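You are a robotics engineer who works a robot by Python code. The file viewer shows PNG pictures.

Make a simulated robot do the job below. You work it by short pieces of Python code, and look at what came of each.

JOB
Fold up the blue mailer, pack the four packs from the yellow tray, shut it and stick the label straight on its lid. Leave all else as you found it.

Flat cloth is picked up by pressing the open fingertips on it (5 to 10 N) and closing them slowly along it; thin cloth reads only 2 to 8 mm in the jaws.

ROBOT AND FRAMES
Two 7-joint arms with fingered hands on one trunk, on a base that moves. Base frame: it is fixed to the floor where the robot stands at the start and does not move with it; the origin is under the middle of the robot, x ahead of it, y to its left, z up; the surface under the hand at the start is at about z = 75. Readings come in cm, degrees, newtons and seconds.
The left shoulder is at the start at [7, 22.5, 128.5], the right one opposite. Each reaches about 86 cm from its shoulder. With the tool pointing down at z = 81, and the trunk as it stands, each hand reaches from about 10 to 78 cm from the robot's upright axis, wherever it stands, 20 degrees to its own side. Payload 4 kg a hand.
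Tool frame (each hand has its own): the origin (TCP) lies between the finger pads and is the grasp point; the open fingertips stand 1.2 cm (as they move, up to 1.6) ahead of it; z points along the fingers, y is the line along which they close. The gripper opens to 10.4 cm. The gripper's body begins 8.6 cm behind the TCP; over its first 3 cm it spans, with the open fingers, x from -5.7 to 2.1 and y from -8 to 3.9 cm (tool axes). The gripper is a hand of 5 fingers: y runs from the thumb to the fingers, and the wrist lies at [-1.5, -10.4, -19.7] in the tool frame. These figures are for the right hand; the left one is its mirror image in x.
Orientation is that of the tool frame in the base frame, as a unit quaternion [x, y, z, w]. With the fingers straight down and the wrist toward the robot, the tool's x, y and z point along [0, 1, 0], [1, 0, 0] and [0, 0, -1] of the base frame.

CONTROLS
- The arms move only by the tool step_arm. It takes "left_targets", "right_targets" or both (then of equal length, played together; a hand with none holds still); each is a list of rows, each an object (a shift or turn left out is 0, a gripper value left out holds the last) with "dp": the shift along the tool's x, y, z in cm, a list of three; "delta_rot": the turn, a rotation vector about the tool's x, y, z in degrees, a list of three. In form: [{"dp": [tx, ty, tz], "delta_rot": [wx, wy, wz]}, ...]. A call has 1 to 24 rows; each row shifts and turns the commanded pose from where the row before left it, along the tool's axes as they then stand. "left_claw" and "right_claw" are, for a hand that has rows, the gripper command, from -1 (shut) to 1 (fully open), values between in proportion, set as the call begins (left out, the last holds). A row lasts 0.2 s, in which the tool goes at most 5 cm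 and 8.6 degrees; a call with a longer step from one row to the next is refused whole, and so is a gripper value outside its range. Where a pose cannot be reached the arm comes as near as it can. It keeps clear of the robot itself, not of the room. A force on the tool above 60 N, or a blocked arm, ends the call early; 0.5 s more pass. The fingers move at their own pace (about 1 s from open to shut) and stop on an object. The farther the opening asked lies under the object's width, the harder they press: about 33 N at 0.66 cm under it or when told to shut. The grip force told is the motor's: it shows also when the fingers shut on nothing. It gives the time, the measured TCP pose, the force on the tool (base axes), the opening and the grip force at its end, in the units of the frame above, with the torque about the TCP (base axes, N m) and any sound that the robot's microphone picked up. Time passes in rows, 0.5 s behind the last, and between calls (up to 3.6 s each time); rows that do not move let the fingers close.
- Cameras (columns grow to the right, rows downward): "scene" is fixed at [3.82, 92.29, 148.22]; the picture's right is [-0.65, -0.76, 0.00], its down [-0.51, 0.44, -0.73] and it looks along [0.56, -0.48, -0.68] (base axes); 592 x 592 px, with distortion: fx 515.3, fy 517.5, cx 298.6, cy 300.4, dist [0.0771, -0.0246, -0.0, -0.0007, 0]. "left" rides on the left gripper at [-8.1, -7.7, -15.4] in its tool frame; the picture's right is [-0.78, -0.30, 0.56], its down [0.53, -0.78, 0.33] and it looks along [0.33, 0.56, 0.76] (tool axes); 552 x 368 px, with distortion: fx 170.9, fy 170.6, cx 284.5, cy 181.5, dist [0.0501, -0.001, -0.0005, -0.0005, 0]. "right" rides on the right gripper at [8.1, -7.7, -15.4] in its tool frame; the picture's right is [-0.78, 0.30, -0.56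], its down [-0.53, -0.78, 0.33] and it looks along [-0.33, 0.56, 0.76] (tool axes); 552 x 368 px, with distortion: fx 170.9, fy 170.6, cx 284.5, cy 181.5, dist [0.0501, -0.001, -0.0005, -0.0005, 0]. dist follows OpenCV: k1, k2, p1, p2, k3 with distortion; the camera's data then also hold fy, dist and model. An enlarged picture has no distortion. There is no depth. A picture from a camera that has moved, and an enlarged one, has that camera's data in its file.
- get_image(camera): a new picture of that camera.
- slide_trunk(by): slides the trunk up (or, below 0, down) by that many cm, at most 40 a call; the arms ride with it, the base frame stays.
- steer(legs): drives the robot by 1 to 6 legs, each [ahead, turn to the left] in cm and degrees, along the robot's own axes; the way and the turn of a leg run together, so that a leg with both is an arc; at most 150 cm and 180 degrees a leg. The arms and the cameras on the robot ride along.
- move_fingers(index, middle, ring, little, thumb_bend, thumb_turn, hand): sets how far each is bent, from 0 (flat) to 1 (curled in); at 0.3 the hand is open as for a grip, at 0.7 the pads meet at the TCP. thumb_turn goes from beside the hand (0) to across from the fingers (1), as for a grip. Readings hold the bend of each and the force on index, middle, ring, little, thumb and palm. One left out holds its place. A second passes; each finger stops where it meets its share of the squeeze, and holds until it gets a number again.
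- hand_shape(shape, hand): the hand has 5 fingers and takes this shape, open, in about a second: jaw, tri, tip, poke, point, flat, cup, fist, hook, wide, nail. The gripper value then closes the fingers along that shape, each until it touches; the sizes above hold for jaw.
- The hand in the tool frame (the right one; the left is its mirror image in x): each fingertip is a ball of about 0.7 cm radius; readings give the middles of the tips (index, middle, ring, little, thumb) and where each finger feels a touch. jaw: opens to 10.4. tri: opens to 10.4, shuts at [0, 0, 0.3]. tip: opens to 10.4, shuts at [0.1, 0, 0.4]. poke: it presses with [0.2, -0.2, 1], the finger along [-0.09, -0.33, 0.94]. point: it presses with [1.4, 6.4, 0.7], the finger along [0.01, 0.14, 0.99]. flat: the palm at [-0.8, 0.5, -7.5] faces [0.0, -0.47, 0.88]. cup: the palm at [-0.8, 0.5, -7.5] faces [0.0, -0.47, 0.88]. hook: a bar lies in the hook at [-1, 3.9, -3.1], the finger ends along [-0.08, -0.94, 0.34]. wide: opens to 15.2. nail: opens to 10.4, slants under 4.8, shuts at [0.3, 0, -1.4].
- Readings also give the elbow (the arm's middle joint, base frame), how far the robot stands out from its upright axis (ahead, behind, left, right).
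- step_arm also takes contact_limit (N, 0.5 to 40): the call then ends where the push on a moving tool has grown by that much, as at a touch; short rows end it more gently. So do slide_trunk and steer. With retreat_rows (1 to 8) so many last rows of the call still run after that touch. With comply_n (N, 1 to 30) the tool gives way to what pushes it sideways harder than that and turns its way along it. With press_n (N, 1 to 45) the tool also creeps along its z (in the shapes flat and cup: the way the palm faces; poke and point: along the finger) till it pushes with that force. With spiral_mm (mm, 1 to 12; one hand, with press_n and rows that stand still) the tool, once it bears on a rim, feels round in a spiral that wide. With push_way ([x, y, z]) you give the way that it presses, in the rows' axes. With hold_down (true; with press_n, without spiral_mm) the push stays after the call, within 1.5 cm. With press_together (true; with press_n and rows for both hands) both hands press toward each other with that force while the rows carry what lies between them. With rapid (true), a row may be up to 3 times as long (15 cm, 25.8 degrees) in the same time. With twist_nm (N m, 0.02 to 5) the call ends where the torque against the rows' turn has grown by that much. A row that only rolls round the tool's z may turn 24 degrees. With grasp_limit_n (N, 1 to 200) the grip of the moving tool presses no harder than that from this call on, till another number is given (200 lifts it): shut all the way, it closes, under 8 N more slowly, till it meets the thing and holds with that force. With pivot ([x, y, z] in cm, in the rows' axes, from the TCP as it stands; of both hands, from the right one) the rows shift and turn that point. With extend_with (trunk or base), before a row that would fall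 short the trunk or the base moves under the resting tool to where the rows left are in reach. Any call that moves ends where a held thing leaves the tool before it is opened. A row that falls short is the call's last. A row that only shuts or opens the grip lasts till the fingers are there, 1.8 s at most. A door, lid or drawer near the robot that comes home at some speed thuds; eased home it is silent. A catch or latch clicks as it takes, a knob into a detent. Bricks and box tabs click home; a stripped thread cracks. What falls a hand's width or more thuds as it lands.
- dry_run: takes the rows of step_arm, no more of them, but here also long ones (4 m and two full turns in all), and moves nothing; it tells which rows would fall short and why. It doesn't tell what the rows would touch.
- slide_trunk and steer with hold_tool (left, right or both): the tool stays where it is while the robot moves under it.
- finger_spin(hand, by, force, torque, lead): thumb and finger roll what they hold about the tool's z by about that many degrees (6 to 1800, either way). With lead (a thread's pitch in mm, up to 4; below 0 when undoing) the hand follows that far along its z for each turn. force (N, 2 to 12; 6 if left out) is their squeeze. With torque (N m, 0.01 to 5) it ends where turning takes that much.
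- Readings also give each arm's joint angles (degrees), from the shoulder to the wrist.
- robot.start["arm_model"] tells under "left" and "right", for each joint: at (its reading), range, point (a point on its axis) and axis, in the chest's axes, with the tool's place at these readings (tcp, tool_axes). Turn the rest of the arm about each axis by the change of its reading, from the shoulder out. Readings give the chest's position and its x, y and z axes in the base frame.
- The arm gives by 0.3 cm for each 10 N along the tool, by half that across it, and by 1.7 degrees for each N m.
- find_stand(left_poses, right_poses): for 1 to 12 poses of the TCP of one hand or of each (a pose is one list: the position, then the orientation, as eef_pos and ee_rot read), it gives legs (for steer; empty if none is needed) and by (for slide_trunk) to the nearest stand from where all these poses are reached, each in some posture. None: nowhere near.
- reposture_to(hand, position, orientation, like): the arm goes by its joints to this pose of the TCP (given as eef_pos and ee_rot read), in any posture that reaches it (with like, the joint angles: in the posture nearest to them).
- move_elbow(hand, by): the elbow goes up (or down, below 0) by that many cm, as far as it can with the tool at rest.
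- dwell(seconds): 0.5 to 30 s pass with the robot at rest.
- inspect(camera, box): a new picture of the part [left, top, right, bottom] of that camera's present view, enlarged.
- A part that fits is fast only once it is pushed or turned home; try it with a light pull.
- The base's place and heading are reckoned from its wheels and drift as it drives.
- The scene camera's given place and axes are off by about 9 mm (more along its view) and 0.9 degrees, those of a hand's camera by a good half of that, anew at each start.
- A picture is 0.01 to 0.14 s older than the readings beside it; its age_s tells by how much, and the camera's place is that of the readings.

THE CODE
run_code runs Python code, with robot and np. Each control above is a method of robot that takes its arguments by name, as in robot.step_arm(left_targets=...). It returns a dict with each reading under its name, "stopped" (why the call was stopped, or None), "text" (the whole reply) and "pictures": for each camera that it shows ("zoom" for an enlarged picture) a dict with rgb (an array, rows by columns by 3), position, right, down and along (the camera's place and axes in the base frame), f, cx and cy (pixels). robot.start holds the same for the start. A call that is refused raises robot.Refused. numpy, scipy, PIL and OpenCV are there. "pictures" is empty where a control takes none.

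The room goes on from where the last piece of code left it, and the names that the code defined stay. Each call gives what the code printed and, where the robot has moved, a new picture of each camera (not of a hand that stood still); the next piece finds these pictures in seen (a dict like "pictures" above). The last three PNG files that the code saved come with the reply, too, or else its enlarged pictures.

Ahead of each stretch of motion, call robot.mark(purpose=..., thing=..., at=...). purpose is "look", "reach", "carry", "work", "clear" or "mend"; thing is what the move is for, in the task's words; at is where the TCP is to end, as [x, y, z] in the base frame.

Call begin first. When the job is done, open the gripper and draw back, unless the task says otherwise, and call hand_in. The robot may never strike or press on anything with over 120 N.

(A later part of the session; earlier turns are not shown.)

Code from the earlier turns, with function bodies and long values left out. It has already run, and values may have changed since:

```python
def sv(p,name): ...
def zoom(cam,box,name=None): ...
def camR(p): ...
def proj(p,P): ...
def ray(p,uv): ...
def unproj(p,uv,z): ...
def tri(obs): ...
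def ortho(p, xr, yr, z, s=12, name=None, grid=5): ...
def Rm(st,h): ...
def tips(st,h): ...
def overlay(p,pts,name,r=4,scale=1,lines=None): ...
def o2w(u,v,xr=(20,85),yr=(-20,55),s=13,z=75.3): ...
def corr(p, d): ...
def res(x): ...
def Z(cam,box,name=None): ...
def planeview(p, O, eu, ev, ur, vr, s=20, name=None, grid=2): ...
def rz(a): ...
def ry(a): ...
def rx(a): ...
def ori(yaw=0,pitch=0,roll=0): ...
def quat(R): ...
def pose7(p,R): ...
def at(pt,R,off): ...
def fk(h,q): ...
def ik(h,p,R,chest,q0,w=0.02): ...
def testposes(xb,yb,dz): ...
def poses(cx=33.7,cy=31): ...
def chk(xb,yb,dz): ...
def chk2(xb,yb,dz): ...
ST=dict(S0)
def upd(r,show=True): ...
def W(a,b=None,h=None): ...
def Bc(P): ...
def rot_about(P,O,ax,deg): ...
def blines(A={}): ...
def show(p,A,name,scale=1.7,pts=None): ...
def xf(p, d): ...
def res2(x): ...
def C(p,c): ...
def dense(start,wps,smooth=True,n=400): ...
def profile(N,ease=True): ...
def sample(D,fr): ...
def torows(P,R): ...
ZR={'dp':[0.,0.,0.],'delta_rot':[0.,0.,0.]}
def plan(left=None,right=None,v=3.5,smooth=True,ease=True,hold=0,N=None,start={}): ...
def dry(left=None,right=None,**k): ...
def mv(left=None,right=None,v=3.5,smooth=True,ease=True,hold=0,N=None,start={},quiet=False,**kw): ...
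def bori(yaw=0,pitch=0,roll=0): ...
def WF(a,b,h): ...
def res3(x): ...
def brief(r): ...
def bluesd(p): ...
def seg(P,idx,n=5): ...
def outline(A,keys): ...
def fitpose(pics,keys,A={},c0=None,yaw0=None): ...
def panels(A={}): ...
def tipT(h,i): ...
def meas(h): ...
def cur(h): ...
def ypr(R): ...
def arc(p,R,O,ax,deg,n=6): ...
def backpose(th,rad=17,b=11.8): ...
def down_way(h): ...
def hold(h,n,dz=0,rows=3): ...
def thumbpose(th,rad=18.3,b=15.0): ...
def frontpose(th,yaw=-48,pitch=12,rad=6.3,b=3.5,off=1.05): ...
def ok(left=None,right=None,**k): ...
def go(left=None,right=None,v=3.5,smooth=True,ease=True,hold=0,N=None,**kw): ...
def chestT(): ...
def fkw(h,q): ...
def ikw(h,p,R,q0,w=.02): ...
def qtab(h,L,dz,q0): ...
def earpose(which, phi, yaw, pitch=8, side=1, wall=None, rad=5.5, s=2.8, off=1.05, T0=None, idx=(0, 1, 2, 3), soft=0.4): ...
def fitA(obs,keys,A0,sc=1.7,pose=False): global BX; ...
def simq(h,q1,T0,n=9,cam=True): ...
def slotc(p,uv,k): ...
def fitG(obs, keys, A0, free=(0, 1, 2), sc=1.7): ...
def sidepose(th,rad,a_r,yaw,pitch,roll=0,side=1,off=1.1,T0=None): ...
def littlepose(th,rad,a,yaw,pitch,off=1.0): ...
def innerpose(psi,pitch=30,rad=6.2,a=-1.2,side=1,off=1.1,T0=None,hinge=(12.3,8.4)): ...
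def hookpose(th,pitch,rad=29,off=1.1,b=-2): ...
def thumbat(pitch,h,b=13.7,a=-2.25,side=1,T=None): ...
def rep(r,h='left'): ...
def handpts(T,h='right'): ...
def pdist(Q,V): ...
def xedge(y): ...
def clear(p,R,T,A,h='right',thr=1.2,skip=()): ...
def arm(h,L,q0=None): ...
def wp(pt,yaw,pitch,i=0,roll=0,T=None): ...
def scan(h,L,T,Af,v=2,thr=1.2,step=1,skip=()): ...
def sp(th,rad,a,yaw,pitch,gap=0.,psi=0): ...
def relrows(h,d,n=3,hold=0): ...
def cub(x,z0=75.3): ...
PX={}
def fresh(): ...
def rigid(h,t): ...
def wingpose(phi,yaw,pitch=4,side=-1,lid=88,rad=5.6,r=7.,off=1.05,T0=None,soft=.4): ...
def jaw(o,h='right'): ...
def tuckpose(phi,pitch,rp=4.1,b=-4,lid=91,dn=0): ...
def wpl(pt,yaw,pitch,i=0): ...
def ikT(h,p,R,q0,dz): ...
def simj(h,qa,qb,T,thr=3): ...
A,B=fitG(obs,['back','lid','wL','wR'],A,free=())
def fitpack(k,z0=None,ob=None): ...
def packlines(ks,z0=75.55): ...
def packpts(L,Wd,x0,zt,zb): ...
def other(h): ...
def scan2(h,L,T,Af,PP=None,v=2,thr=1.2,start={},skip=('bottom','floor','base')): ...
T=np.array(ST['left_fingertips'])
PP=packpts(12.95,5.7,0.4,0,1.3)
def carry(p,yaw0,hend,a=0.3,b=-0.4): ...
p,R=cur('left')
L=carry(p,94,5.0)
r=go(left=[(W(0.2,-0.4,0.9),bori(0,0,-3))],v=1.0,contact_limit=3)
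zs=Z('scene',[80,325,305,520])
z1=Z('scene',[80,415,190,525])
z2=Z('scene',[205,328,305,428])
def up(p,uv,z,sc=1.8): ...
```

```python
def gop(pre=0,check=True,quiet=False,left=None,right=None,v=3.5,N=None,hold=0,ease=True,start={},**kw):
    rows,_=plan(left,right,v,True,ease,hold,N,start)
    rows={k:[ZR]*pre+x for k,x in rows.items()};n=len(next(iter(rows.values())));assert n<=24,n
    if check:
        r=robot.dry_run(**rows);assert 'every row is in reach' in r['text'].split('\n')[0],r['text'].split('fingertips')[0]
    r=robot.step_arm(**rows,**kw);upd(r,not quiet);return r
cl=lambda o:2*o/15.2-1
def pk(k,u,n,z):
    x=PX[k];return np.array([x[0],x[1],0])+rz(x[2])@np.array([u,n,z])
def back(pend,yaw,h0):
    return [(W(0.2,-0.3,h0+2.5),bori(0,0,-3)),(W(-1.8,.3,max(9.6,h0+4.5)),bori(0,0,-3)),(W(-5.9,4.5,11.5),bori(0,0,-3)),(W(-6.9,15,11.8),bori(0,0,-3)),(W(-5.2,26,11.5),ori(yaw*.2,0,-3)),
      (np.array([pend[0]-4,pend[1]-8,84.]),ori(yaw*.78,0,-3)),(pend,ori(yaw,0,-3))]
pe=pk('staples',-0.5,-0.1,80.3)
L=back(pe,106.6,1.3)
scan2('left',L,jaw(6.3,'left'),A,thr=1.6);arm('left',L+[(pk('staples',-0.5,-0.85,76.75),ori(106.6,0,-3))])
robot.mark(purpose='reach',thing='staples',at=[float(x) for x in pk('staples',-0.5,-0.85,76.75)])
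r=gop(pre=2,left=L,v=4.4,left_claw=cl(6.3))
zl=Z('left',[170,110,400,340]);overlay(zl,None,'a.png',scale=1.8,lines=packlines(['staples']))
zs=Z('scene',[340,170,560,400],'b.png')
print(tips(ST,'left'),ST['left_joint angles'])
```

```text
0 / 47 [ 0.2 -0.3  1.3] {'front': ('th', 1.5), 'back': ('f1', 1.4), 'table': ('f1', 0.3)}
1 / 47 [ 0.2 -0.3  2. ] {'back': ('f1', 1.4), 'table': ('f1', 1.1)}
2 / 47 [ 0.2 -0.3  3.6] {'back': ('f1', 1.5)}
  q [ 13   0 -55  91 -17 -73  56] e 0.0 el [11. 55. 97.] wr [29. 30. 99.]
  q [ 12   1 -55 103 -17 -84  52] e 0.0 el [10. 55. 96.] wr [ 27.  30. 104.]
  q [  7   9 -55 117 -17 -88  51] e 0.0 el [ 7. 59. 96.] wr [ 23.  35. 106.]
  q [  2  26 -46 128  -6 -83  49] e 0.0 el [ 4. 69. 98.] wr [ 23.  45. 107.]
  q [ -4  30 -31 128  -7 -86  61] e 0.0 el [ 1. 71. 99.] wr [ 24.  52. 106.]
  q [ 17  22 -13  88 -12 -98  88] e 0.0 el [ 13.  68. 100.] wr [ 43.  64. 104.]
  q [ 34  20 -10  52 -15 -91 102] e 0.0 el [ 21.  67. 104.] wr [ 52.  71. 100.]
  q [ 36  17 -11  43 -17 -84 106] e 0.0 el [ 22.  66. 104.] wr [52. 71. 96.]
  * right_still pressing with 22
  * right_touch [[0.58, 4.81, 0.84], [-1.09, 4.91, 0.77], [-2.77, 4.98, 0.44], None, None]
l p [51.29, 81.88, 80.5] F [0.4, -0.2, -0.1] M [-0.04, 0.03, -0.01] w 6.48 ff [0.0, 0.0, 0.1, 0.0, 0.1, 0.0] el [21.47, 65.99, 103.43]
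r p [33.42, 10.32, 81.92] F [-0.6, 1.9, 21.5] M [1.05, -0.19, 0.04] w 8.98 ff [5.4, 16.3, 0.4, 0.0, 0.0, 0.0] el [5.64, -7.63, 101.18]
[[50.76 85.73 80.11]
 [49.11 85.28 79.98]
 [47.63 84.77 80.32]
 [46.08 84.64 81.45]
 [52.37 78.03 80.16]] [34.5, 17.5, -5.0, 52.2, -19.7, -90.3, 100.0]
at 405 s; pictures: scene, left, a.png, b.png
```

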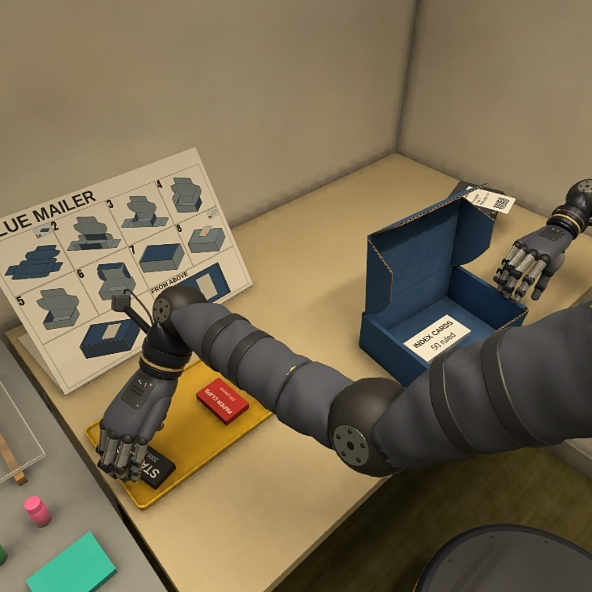

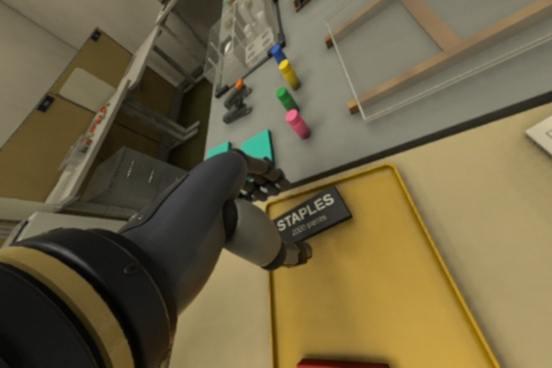

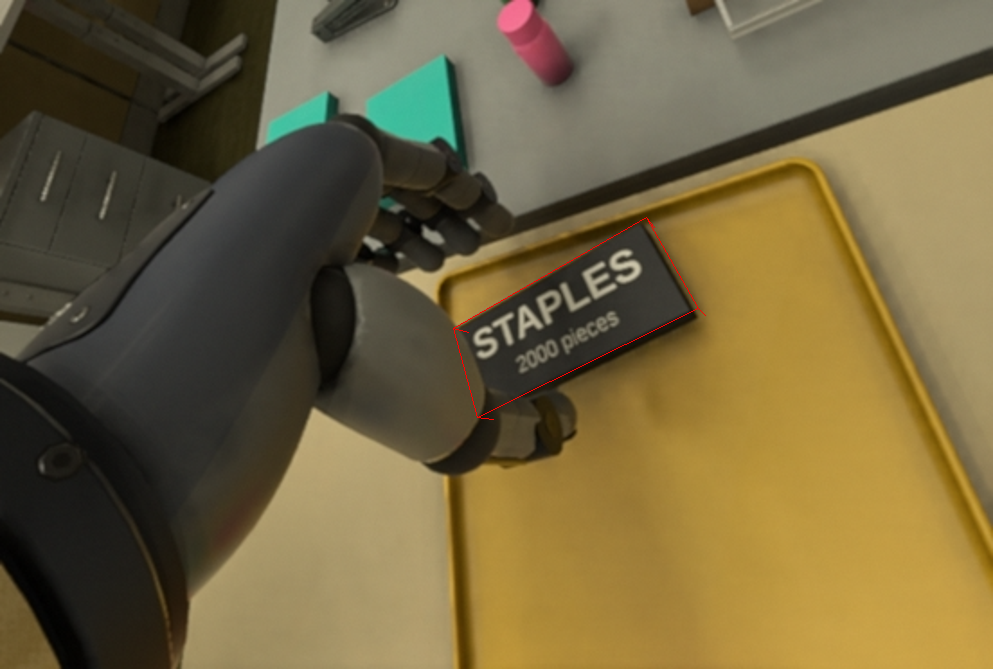

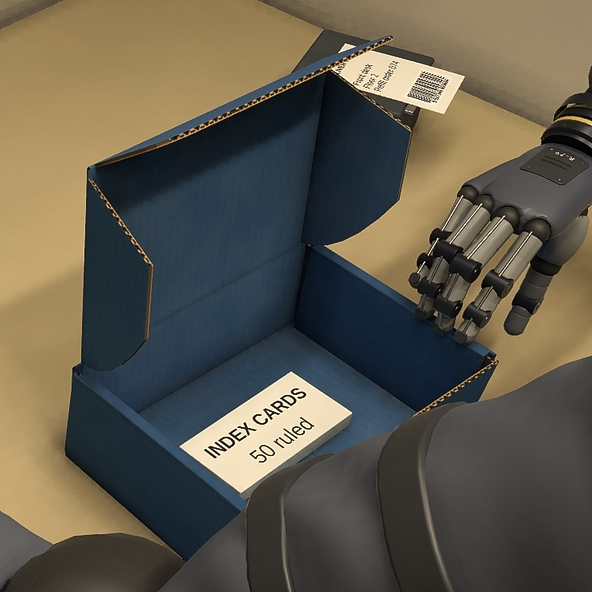

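```python
R=ori(106.6,0,-3)
r=go(left=[(pk('staples',-0.5,-0.15,78.0),R),(pk('staples',-0.5,-0.8,76.72),R)],v=1.0,left_claw=cl(5.4),contact_limit=4)
print(r['stopped'],ST['left_finger forces'],ST['left_touch']);print(tips(ST,'left'))
if not r['stopped'] or ST['left_eef_pos'][2]<76.9:
    r=mv(left=[(pk('staples',-0.5,-0.55,76.74),R)],N=1,hold=3,left_claw=cl(2.6),grasp_limit_n=14)
    print(ST['left_finger forces'],ST['left_touch'],ST['left_gripper_width'],ST['left_finger_force']); print(tips(ST,'left'))
zl=Z('left',[170,110,400,340]);overlay(zl,None,'a.png',scale=1.8,lines=packlines(['staples']))
z1=Z('scene',[80,415,190,525],'b.png')
```

```text
* left_touch [None, [1.51, 3.32, 1.2], None, None, None]
  * right_still pressing with 22
  * right_touch [[0.64, 4.97, 0.76], [-1.03, 5.01, 0.72], [-2.86, 5.02, 0.48], None, None]
l p [51.47, 81.26, 76.61] F [0.2, 0.8, 0.4] M [0.01, 0.0, -0.02] w 5.4 ff [0.0, 0.7, 0.0, 0.0, 0.1, 0.0] el [22.32, 65.02, 103.97]
r p [33.42, 10.27, 81.92] F [0.4, 0.9, 22.4] M [1.05, -0.2, 0.06] w 9.08 ff [5.0, 16.6, 0.6, 0.0, 0.0, 0.0] el [5.64, -7.63, 101.18]
None [0.0, 0.7, 0.0, 0.0, 0.1, 0.0] [None, [1.51, 3.32, 1.2], None, None, None]
[[51.11 84.73 76.22]
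 [49.51 84.29 76.29]
 [47.81 83.88 76.41]
 [46.22 83.52 77.6 ]
 [52.51 77.93 76.25]]
  * left_mean force [0.13, 0.11, 0.11]
  * left_touch [[-0.66, 2.09, 0.39], [1.07, 2.03, 0.39], [2.76, 1.96, 0.01], None, [-0.15, -2.11, 0.34]]
  * right_mean force [-0.52, 1.55, 21.95]
  * right_still pressing with 22
  * right_touch [[0.61, 5.01, 0.83], [-1.11, 4.96, 0.6], [-2.73, 4.9, 0.44], None, None]
l p [51.37, 81.63, 76.75] F [-1.4, -0.2, -0.1] M [-0.03, 0.01, -0.03] w 3.75 ff [7.7, 3.7, 1.8, 0.0, 13.2, 0.0] el [22.48, 65.1, 103.76]
r p [33.44, 10.31, 81.93] F [-0.3, 0.6, 22.4] M [1.07, -0.2, 0.07] w 9.01 ff [5.7, 16.0, 0.7, 0.0, 0.0, 0.0] el [5.93, -7.69, 101.38]
[7.7, 3.7, 1.8, 0.0, 13.2, 0.0] [[-0.66, 2.09, 0.39], [1.07, 2.03, 0.39], [2.76, 1.96, 0.01], None, [-0.15, -2.11, 0.34]] 3.75 13.8
[[51.24 84.18 76.38]
 [49.63 83.71 76.31]
 [47.96 83.21 76.64]
 [46.57 82.45 77.76]
 [52.18 79.15 76.43]]
at 409 s; pictures: scene, left, a.png, b.png
```

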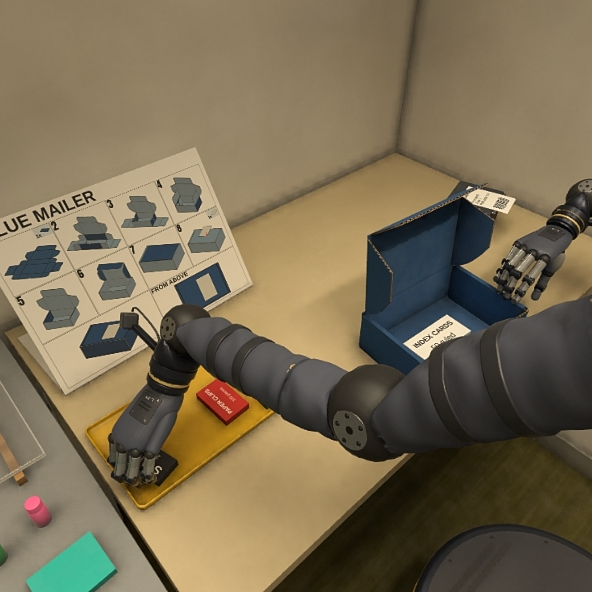

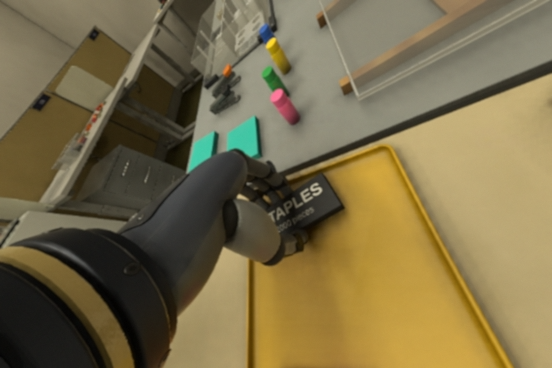

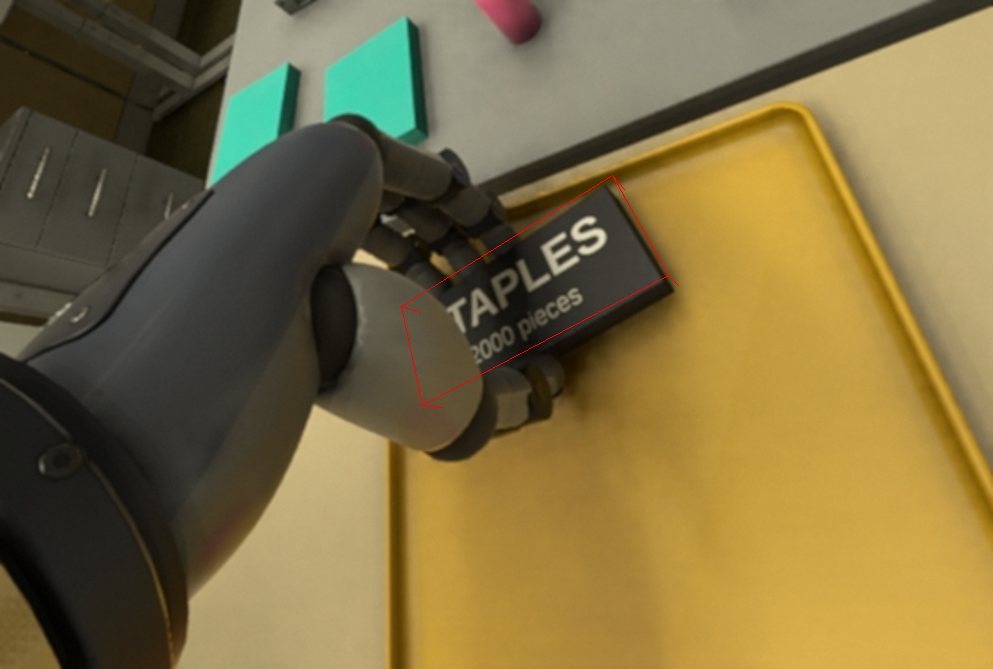

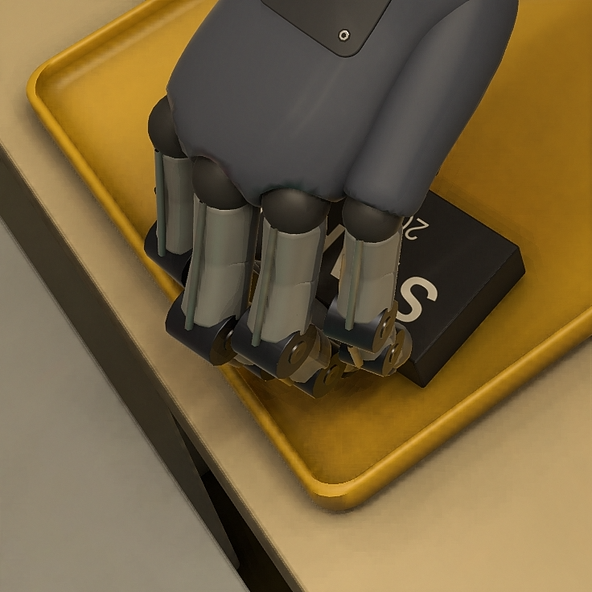

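```python
p,R=cur('left')
L=carry(p,106.6,4.2,0.2,0.3)
robot.mark(purpose='carry',thing='staples',at=[float(x) for x in W(0.2,0.3,2.55)])
r=go(left=L,v=4.2)
print(r['stopped'],ST['left_finger forces'],ST['left_gripper_width'],Bc(meas('left')[0]))
if not r['stopped'] and ST['left_gripper_width']>3.4:
    r=go(left=[(W(0.2,0.3,2.2),bori(0,0,-3))],v=1.0,contact_limit=3)
    print(r['stopped'],ST['left_finger forces'],ST['left_gripper_width'],Bc(meas('left')[0]))
zl=Z('left',[170,110,400,340],'a.png')
zs=Z('scene',[80,325,305,520]);overlay(zs,None,'b.png',scale=1.8,lines=packlines(['clips','markers']))
```

```text
* left_touch [[-0.62, 2.1, 0.39], [1.07, 2.11, 0.46], [2.64, 2.02, -0.06], None, [-0.03, -2.15, 0.29]]
  * right_still pressing with 22
  * right_touch [[0.56, 4.9, 0.82], [-1.03, 4.91, 0.7], [-2.66, 4.92, 0.54], None, None]
l p [39.29, 27.31, 79.43] F [1.0, 0.7, -0.9] M [-0.01, -0.01, 0.02] w 3.43 ff [6.8, 3.8, 2.0, 0.0, 12.7, 0.0] el [10.04, 54.63, 96.34]
r p [33.44, 10.28, 81.91] F [-0.9, 0.9, 21.2] M [1.01, -0.19, 0.03] w 9.03 ff [4.6, 16.4, 1.0, 0.0, 0.1, 0.0] el [5.93, -7.69, 101.38]
None [6.8, 3.8, 2.0, 0.0, 12.7, 0.0] 3.43 [0.12 0.28 4.13]
STOPPED stopped in row 2 (left hand): the force on the tool changed by as much as was asked; the commanded pose now lies on the row's line, as far along as the tool got
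  * left_touch [[-0.64, 2.08, 0.42], [1.1, 1.95, 0.4], [2.7, 2.01, 0.05], None, [-0.02, -2.1, 0.31]]
  * right_still pressing with 22
  * right_touch [[0.52, 4.94, 0.79], [-1.19, 4.98, 0.77], [-2.71, 4.9, 0.55], None, None]
  * stopped in row 2 (left hand) the force on the tool changed by as much as was asked; the commanded pose now lies on the row's line, as far along as the tool got
l p [39.33, 27.32, 77.91] F [-0.2, 0.1, 0.3] M [-0.03, -0.02, 0.01] w 3.51 ff [7.1, 4.3, 1.8, 0.0, 13.4, 0.0] el [10.45, 54.91, 96.4]
r p [33.4, 10.31, 81.91] F [-0.9, 1.1, 22.4] M [1.06, -0.2, 0.0] w 8.99 ff [4.5, 16.7, 0.8, 0.1, 0.0, 0.0] el [6.02, -7.69, 101.17]
stopped in row 2 (left hand): the force on the tool changed by as much as was asked; the commanded pose now lies on the row's line, as far along as the tool got [7.1, 4.3, 1.8, 0.0, 13.4, 0.0] 3.51 [0.16 0.29 2.61]
at 415 s; pictures: scene, left, a.png, b.png
```

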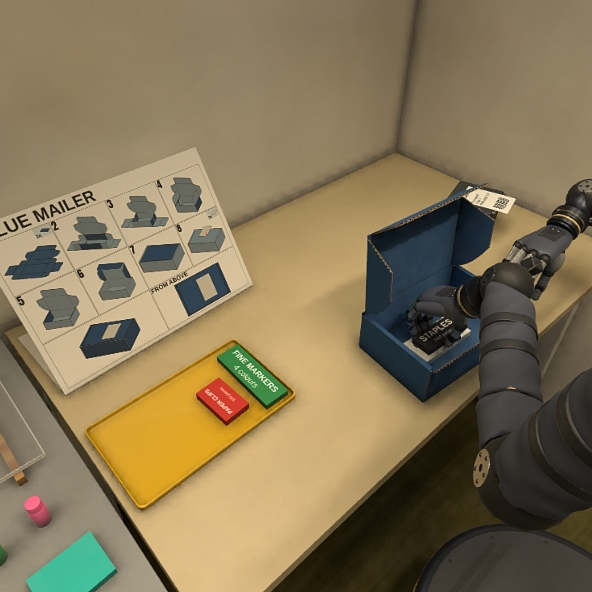

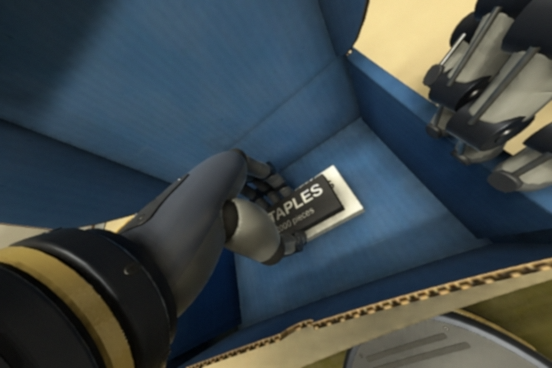

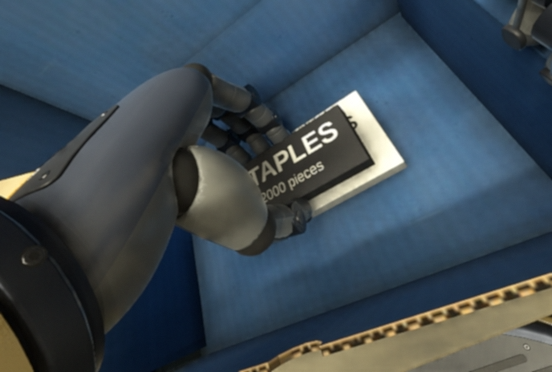

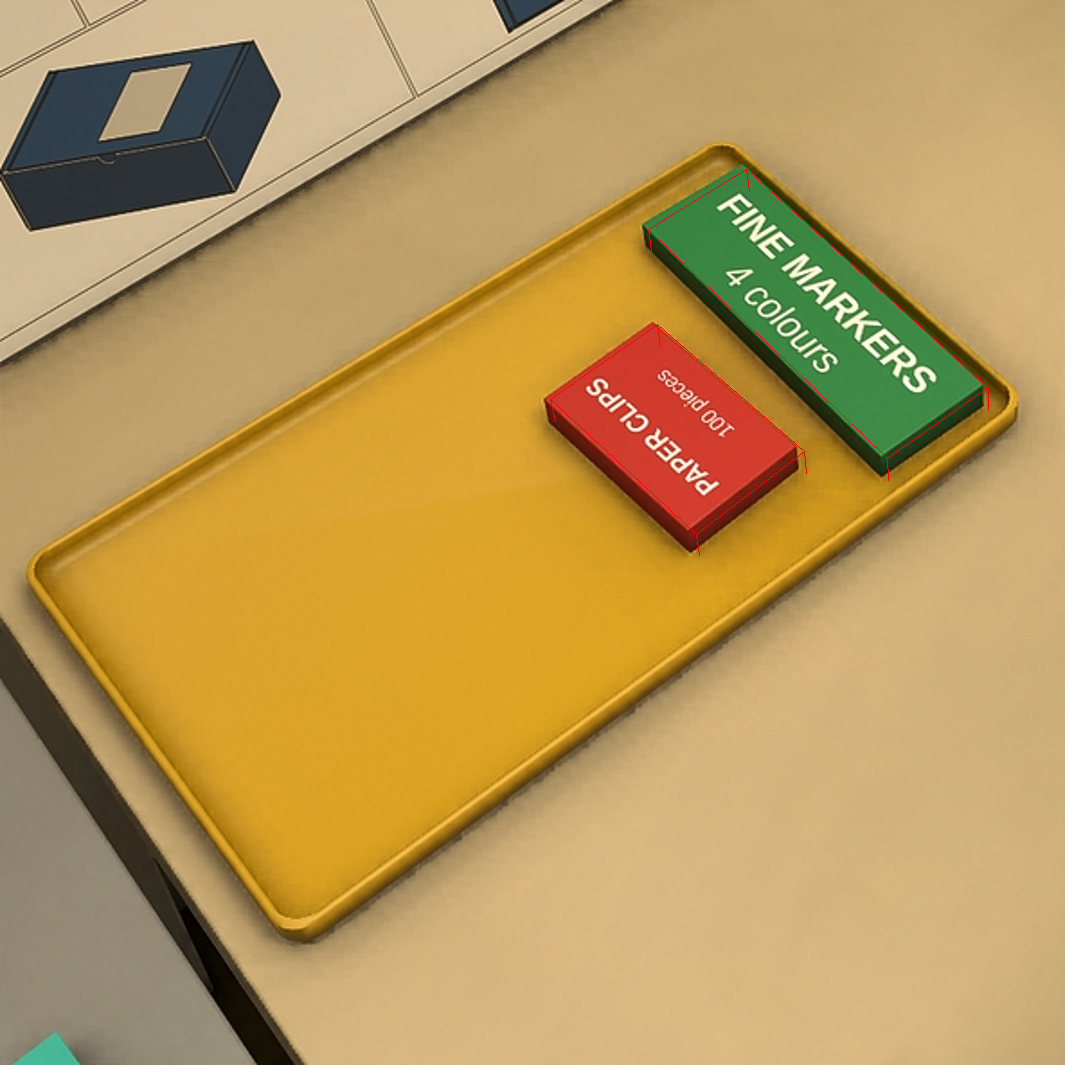

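```python
pe=pk('clips',0.5,0.35,79.2)
L=back(pe,95.8,2.6)
robot.mark(purpose='reach',thing='paper clips',at=[float(x) for x in pk('clips',0.5,0.35,76.75)])
r=gop(pre=2,left=L,v=4.4,left_claw=cl(6.0))
zl=Z('left',[170,130,420,368]);overlay(zl,None,'a.png',scale=1.8,lines=packlines(['clips','markers']))
zs=Z('scene',[340,170,560,400],'b.png')
print(tips(ST,'left'),ST['left_joint angles'])
```

```text
* right_still pressing with 22
  * right_touch [[0.53, 4.85, 0.78], [-1.17, 5.07, 0.69], None, None, None]
l p [53.45, 67.05, 79.13] F [0.7, 0.5, 0.3] M [-0.01, -0.03, -0.02] w 6.14 ff [0.0, 0.0, 0.1, 0.1, 0.0, 0.0] el [21.59, 58.67, 101.57]
r p [33.44, 10.35, 81.92] F [-0.3, 1.7, 21.5] M [1.01, -0.2, 0.01] w 8.8 ff [3.1, 18.7, 0.1, 0.0, 0.0, 0.1] el [5.76, -7.8, 100.84]
[[53.68 70.79 78.72]
 [51.98 70.62 78.62]
 [50.4  70.57 78.98]
 [48.87 70.52 80.06]
 [53.8  63.26 78.87]] [31.9, 4.7, -10.4, 57.2, -27.1, -92.4, 101.0]
at 421 s; pictures: scene, left, a.png, b.png
```

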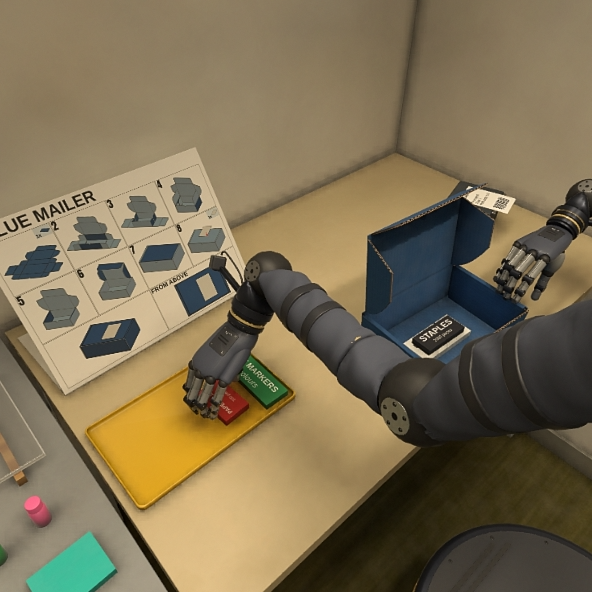

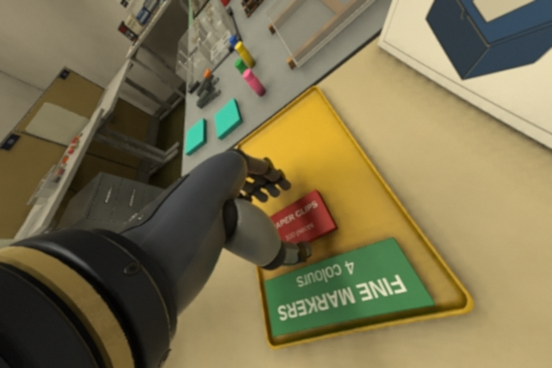

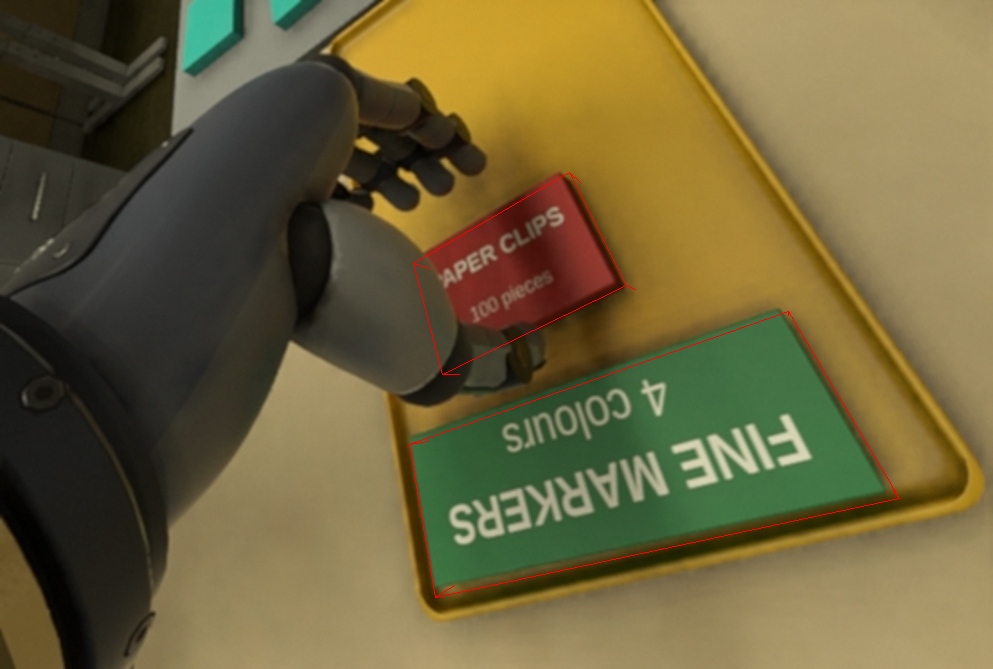

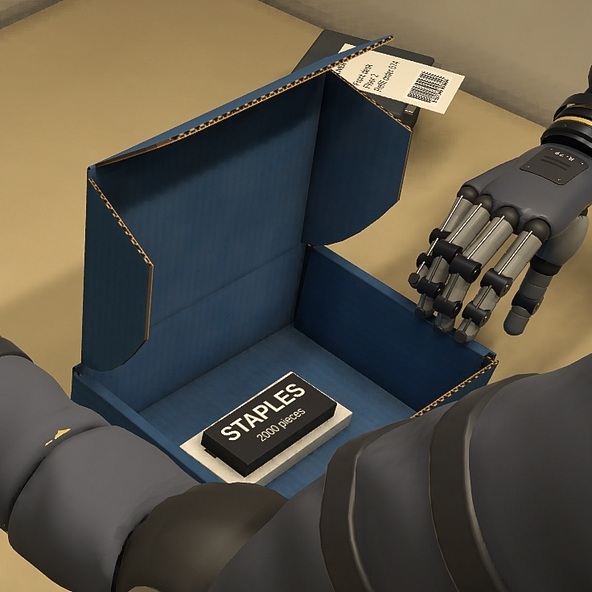

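```python
zlm=zl
z3=Z('left',[255,260,485,360]);overlay(z3,None,'c.png',scale=2.2,lines=packlines(['markers']));print(z3['rgb'].shape)
R=ori(95.8,0,-3)
r=go(left=[(pk('clips',0.5,0.38,76.74),R)],v=1.0,contact_limit=4)
print(r['stopped'],ST['left_finger forces'],ST['left_touch']);print(tips(ST,'left'))
if not r['stopped'] or ST['left_eef_pos'][2]<76.9:
    r=mv(left=[(pk('clips',0.5,0.2,76.75),R)],N=1,hold=3,left_claw=cl(3.3),grasp_limit_n=14)
    print(ST['left_finger forces'],ST['left_touch'],ST['left_gripper_width'],ST['left_finger_force']); print(tips(ST,'left'))
z4=Z('left',[255,240,505,368]);overlay(z4,None,'a.png',scale=2.2,lines=packlines(['markers']))
```

```text
(372, 552, 3)
  * right_still pressing with 22
  * right_touch [[0.54, 5.01, 0.8], [-1.09, 5.02, 0.65], None, None, None]
l p [53.56, 67.08, 76.69] F [-0.2, 0.6, -0.7] M [0.0, -0.01, 0.02] w 6.14 ff [0.0, 0.0, 0.0, 0.1, 0.0, 0.0] el [21.9, 57.99, 101.96]
r p [33.42, 10.32, 81.91] F [-1.7, 1.3, 21.8] M [1.03, -0.23, 0.08] w 9.02 ff [5.4, 16.6, 0.2, 0.0, 0.0, 0.0] el [5.76, -7.8, 100.84]
None [0.0, 0.0, 0.0, 0.1, 0.0, 0.0] [[-0.64, 2.08, 0.42], [1.1, 1.95, 0.4], [2.7, 2.01, 0.05], None, [-0.02, -2.1, 0.31]]
[[53.79 70.82 76.32]
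 [52.09 70.66 76.23]
 [50.51 70.6  76.59]
 [48.98 70.54 77.66]
 [53.91 63.3  76.38]]
  * left_mean force [0.18, -0.09, -0.16]
  * left_touch [[-0.53, 2.49, 0.47], [1.16, 2.52, 0.37], [2.81, 2.39, 0.04], None, [-0.04, -2.47, 0.29]]
  * right_mean force [-0.82, 1.05, 21.74]
  * right_still pressing with 22
  * right_touch [[0.63, 4.93, 0.75], [-0.98, 5.02, 0.77], [-2.81, 5.08, 0.44], None, None]
l p [53.59, 67.0, 76.74] F [0.4, 0.5, -0.2] M [0.02, 0.03, -0.01] w 4.48 ff [7.3, 4.0, 2.5, 0.1, 13.8, 0.0] el [21.62, 57.9, 101.7]
r p [33.44, 10.33, 81.9] F [-0.5, 1.9, 21.8] M [0.98, -0.27, 0.04] w 8.84 ff [3.1, 18.5, 0.4, 0.0, 0.1, 0.0] el [5.76, -7.8, 100.84]
[7.3, 4.0, 2.5, 0.1, 13.8, 0.0] [[-0.53, 2.49, 0.47], [1.16, 2.52, 0.37], [2.81, 2.39, 0.04], None, [-0.04, -2.47, 0.29]] 4.48 13.9
[[53.92 70.05 76.29]
 [52.24 69.89 76.3 ]
 [50.45 69.63 76.61]
 [49.12 69.18 77.67]
 [53.96 63.99 76.44]]
at 424 s; pictures: scene, left, c.png, a.png
```

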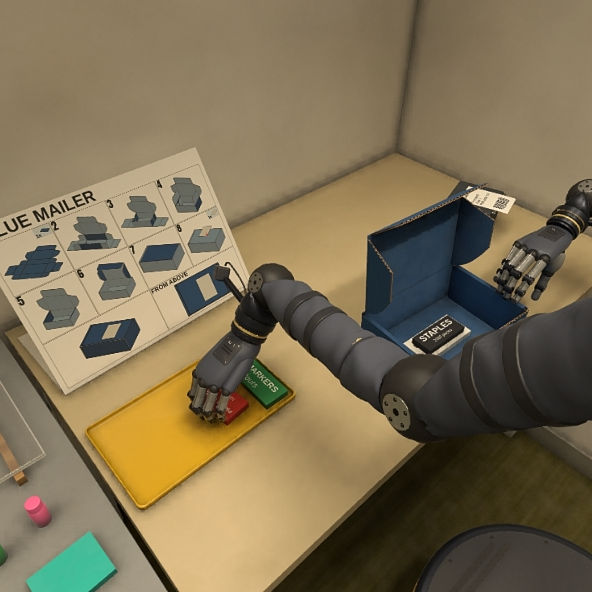

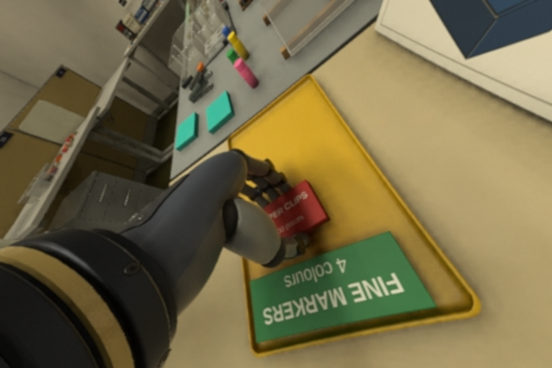

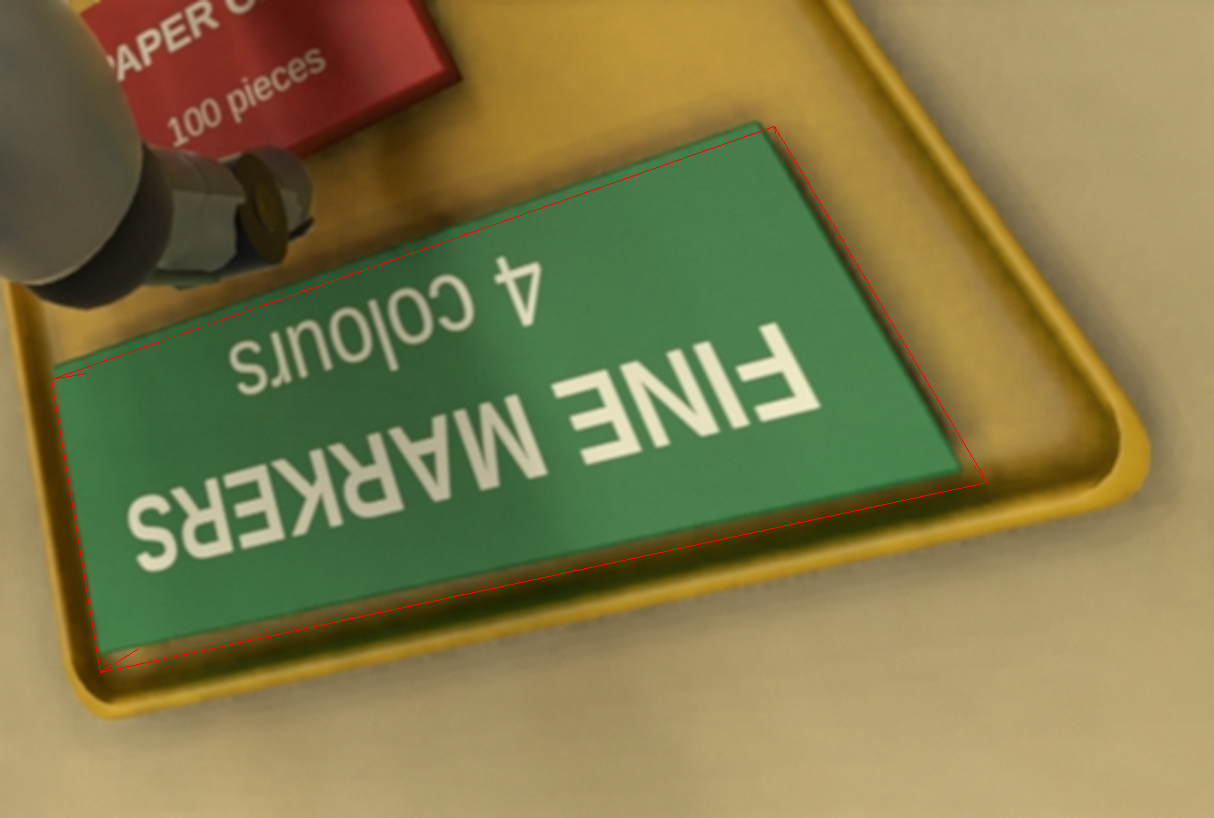

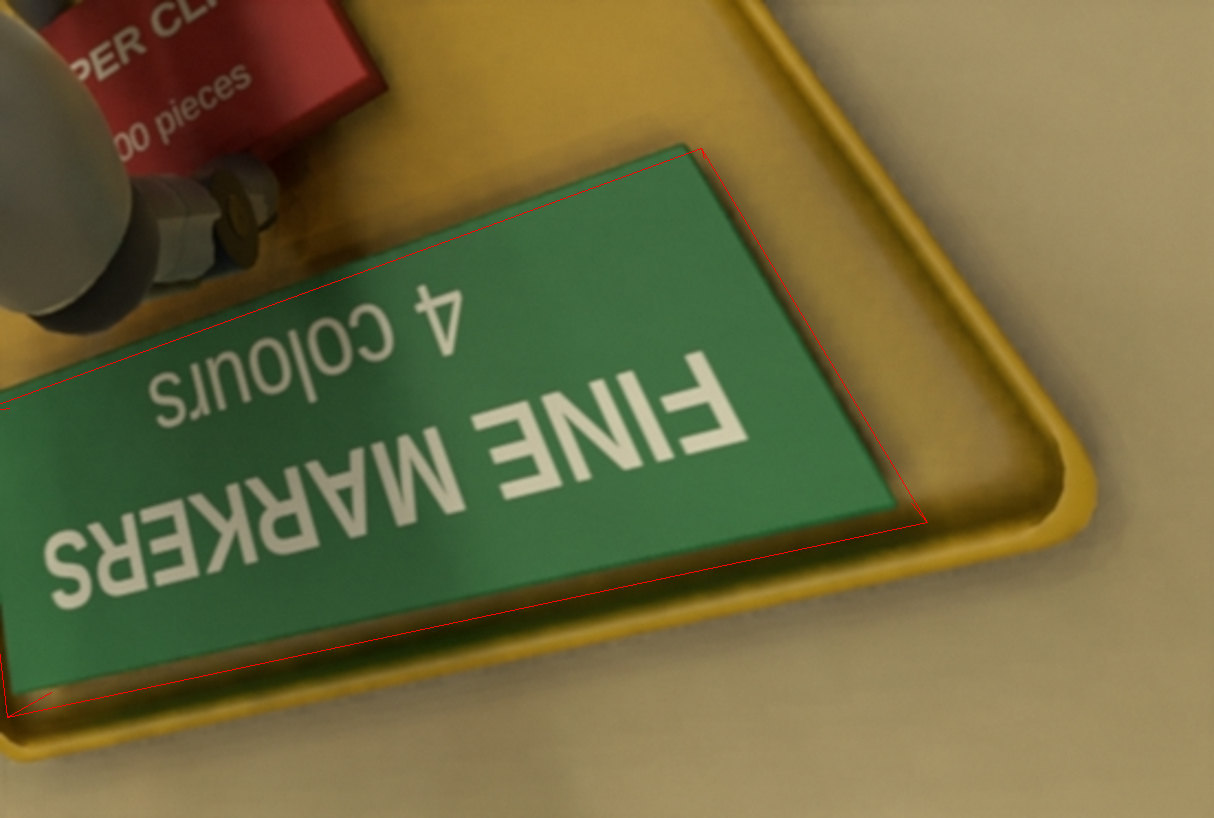

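```python
for z in(76.2,76.5,76.8,77.1):
    a_=up(z3,[[200,695],[600,602],[1000,514]],z,2.2);b_=up(z2,[[400,192],[650,421],[880,632]],z)
    f=lambda P:np.polyval(np.polyfit(P[:,0],P[:,1],1),54.3)
    c_=up(z3,[[101,653],[958,469]],z,2.2);d_=up(z2,[[348,173],[883,667]],z)
    print(z,'rim',f(a_).round(2),f(b_).round(2),'pack',f(c_).round(2),f(d_).round(2))
p,R=cur('left')
L=carry(p,95.8,5.3,0.2,-0.35)
robot.mark(purpose='carry',thing='paper clips',at=[float(x) for x in W(0.2,-0.35,3.85)])
r=go(left=L,v=4.2)
print(r['stopped'],ST['left_finger forces'],ST['left_gripper_width'],Bc(meas('left')[0]))
if not r['stopped'] and ST['left_gripper_width']>4.0:
    r=go(left=[(W(0.2,-0.35,3.45),bori(0,0,-3))],v=1.0,contact_limit=3)
    print(r['stopped'],ST['left_finger forces'],ST['left_gripper_width'],Bc(meas('left')[0]))
zl=Z('left',[170,110,400,340],'a.png')
z2=Z('scene',[205,328,305,428]);overlay(z2,None,'b.png',scale=1.8,lines=packlines(['markers']))
```

```text
76.2 rim 56.74 56.59 pack 57.45 57.01
76.5 rim 56.8 56.74 pack 57.5 57.16
76.8 rim 56.86 56.89 pack 57.55 57.32
77.1 rim 56.91 57.05 pack 57.6 57.47
  * left_touch [[-0.57, 2.5, 0.44], [1.05, 2.54, 0.47], [2.65, 2.42, 0.09], None, [0.06, -2.49, 0.29]]
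  * right_still pressing with 22
  * right_touch [[0.59, 4.88, 0.79], [-1.09, 4.97, 0.76], [-2.76, 4.87, 0.49], None, None]
l p [39.38, 26.63, 80.58] F [0.1, 0.3, -0.8] M [-0.03, 0.03, 0.02] w 4.37 ff [7.2, 4.1, 2.2, 0.1, 13.5, 0.0] el [10.03, 53.71, 96.29]
r p [33.44, 10.32, 81.92] F [0.1, 2.1, 21.9] M [1.04, -0.19, 0.01] w 9.01 ff [5.2, 16.4, 0.6, 0.0, 0.0, 0.0] el [5.76, -7.8, 100.84]
None [7.2, 4.1, 2.2, 0.1, 13.5, 0.0] 4.37 [ 0.24 -0.39  5.28]
STOPPED stopped in row 2 (left hand): the force on the tool changed by as much as was asked; the commanded pose now lies on the row's line, as far along as the tool got
  * left_touch [[-0.66, 2.51, 0.51], [1.0, 2.52, 0.45], [2.77, 2.36, 0.18], None, [-0.02, -2.55, 0.26]]
  * right_still pressing with 22
  * right_touch [[0.53, 4.95, 0.84], [-1.23, 4.99, 0.68], [-2.78, 4.96, 0.51], None, None]
  * stopped in row 2 (left hand) the force on the tool changed by as much as was asked; the commanded pose now lies on the row's line, as far along as the tool got
l p [39.41, 26.59, 79.43] F [0.5, 0.0, 0.5] M [0.03, -0.02, 0.03] w 4.37 ff [7.7, 4.3, 2.2, 0.0, 13.8, 0.0] el [9.92, 53.67, 96.48]
r p [33.41, 10.32, 81.91] F [-1.3, 3.0, 21.2] M [1.0, -0.19, 0.02] w 8.94 ff [4.1, 17.1, 0.7, 0.0, 0.0, 0.0] el [5.76, -7.88, 101.45]
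stopped in row 2 (left hand): the force on the tool changed by as much as was asked; the commanded pose now lies on the row's line, as far along as the tool got [7.7, 4.3, 2.2, 0.0, 13.8, 0.0] 4.37 [ 0.27 -0.43  4.13]
at 430 s; pictures: scene, left, a.png, b.png
```

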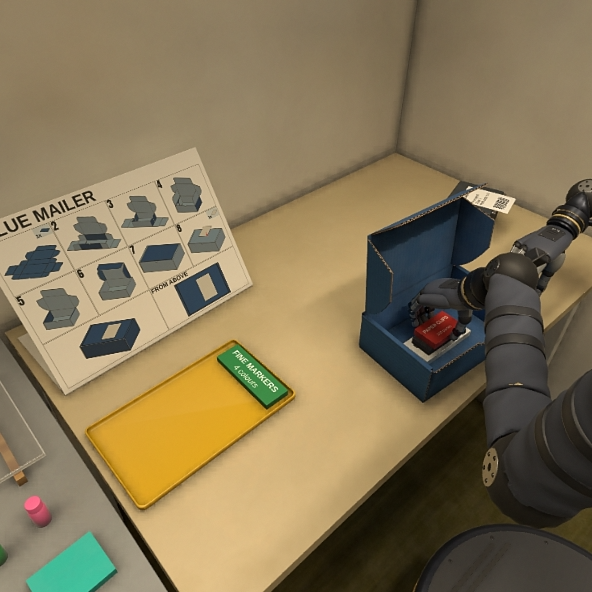

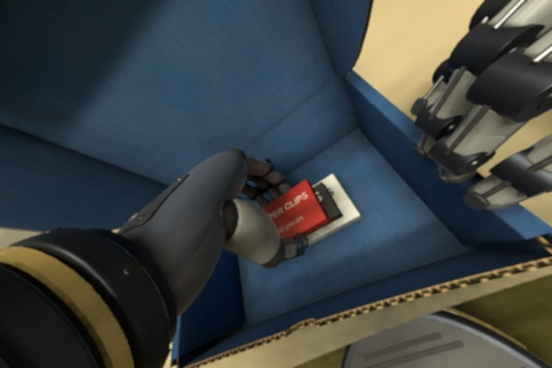

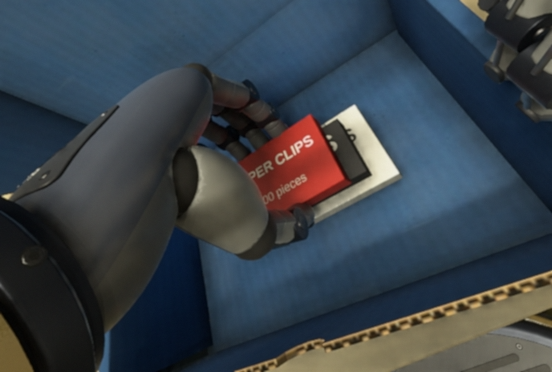

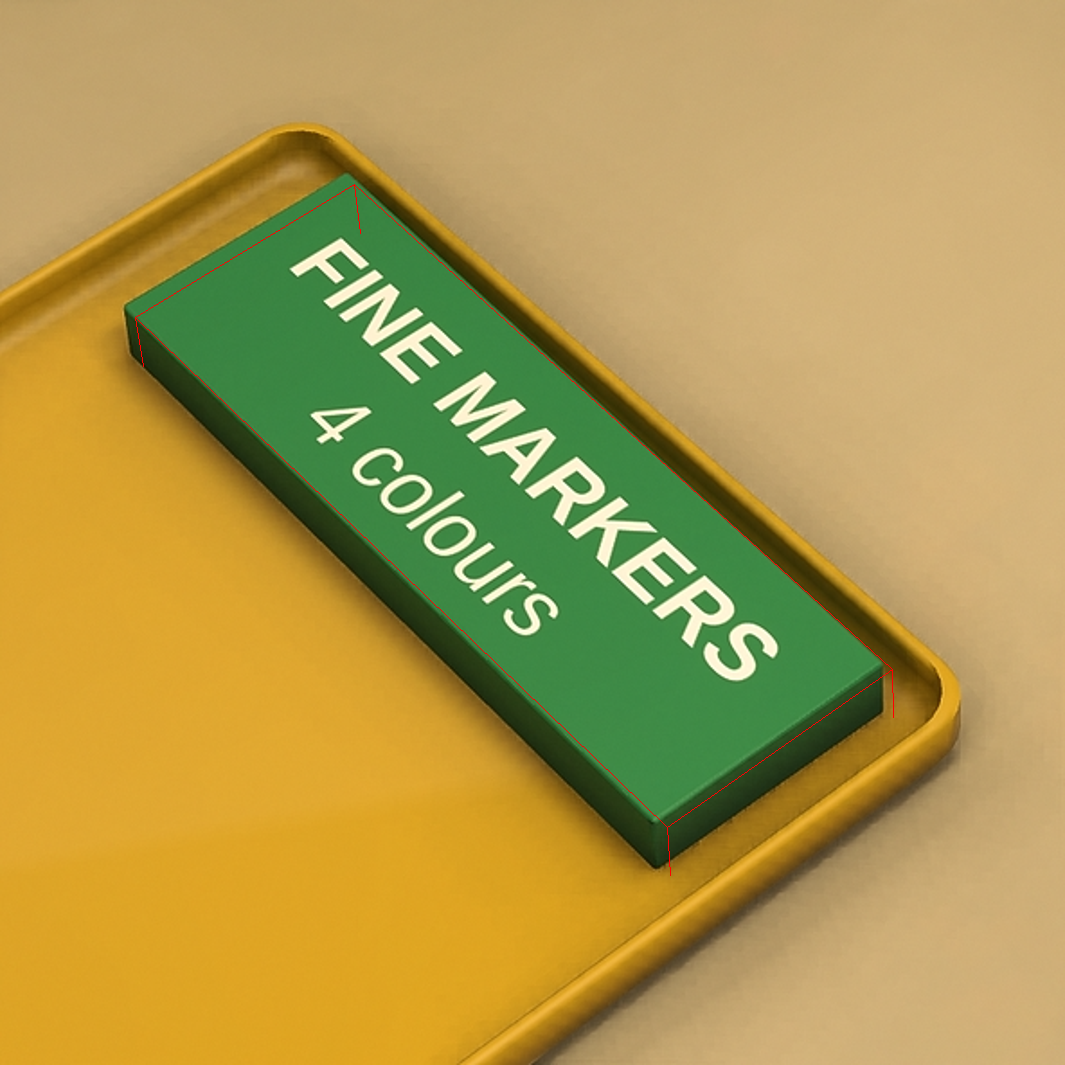

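```python
pe=pk('markers',-0.1,0.6,79.0)
L=back(pe,92.5,4.1)
L[-2]=(np.array([pe[0]-5,pe[1]-4,84.]),L[-2][1]);L[-3]=(W(-5.2,23.5,11.5),L[-3][1])
scan2('left',L,jaw(5.8,'left'),A,thr=1.4);arm('left',L[-3:])
robot.mark(purpose='reach',thing='fine markers',at=[float(x) for x in pk('markers',-0.1,2.0,76.75)])
r=gop(pre=2,left=L,v=4.2,left_claw=cl(5.8))
print(tips(ST,'left'),ST['left_joint angles'])
zl=Z('left',[200,150,430,340]);overlay(zl,None,'a.png',scale=1.8,lines=packlines(['markers']))
zs=Z('scene',[340,170,560,400],'b.png')
```

```text
q [ -6  23 -30 128 -11 -85  54] e 0.0 el [ 0. 68. 98.] wr [ 24.  50. 106.]
  q [  19    4  -22   87  -27 -100   86] e 0.0 el [15. 57. 98.] wr [ 44.  47. 104.]
  q [ 33   0 -16  55 -28 -94 105] e 0.0 el [ 22.  56. 102.] wr [52. 50. 99.]
  * right_still pressing with 22
  * right_touch [[0.6, 4.89, 0.76], [-1.06, 5.03, 0.74], [-2.8, 4.88, 0.43], None, None]
l p [54.28, 60.26, 78.76] F [-0.4, 0.4, -0.2] M [0.02, -0.02, 0.05] w 5.64 ff [0.0, 0.0, 0.1, 0.0, 0.1, 0.0] el [21.88, 54.53, 101.91]
r p [33.44, 10.3, 81.91] F [0.1, 2.2, 22.0] M [1.04, -0.21, 0.0] w 8.94 ff [4.3, 16.6, 0.8, 0.0, 0.0, 0.1] el [5.81, -7.7, 100.88]
[[54.77 63.77 78.38]
 [53.12 63.78 78.3 ]
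 [51.47 63.91 78.57]
 [49.88 63.95 79.69]
 [54.43 56.6  78.42]] [32.9, -2.0, -12.0, 54.6, -31.7, -92.4, 102.7]
at 436 s; pictures: scene, left, a.png, b.png
```

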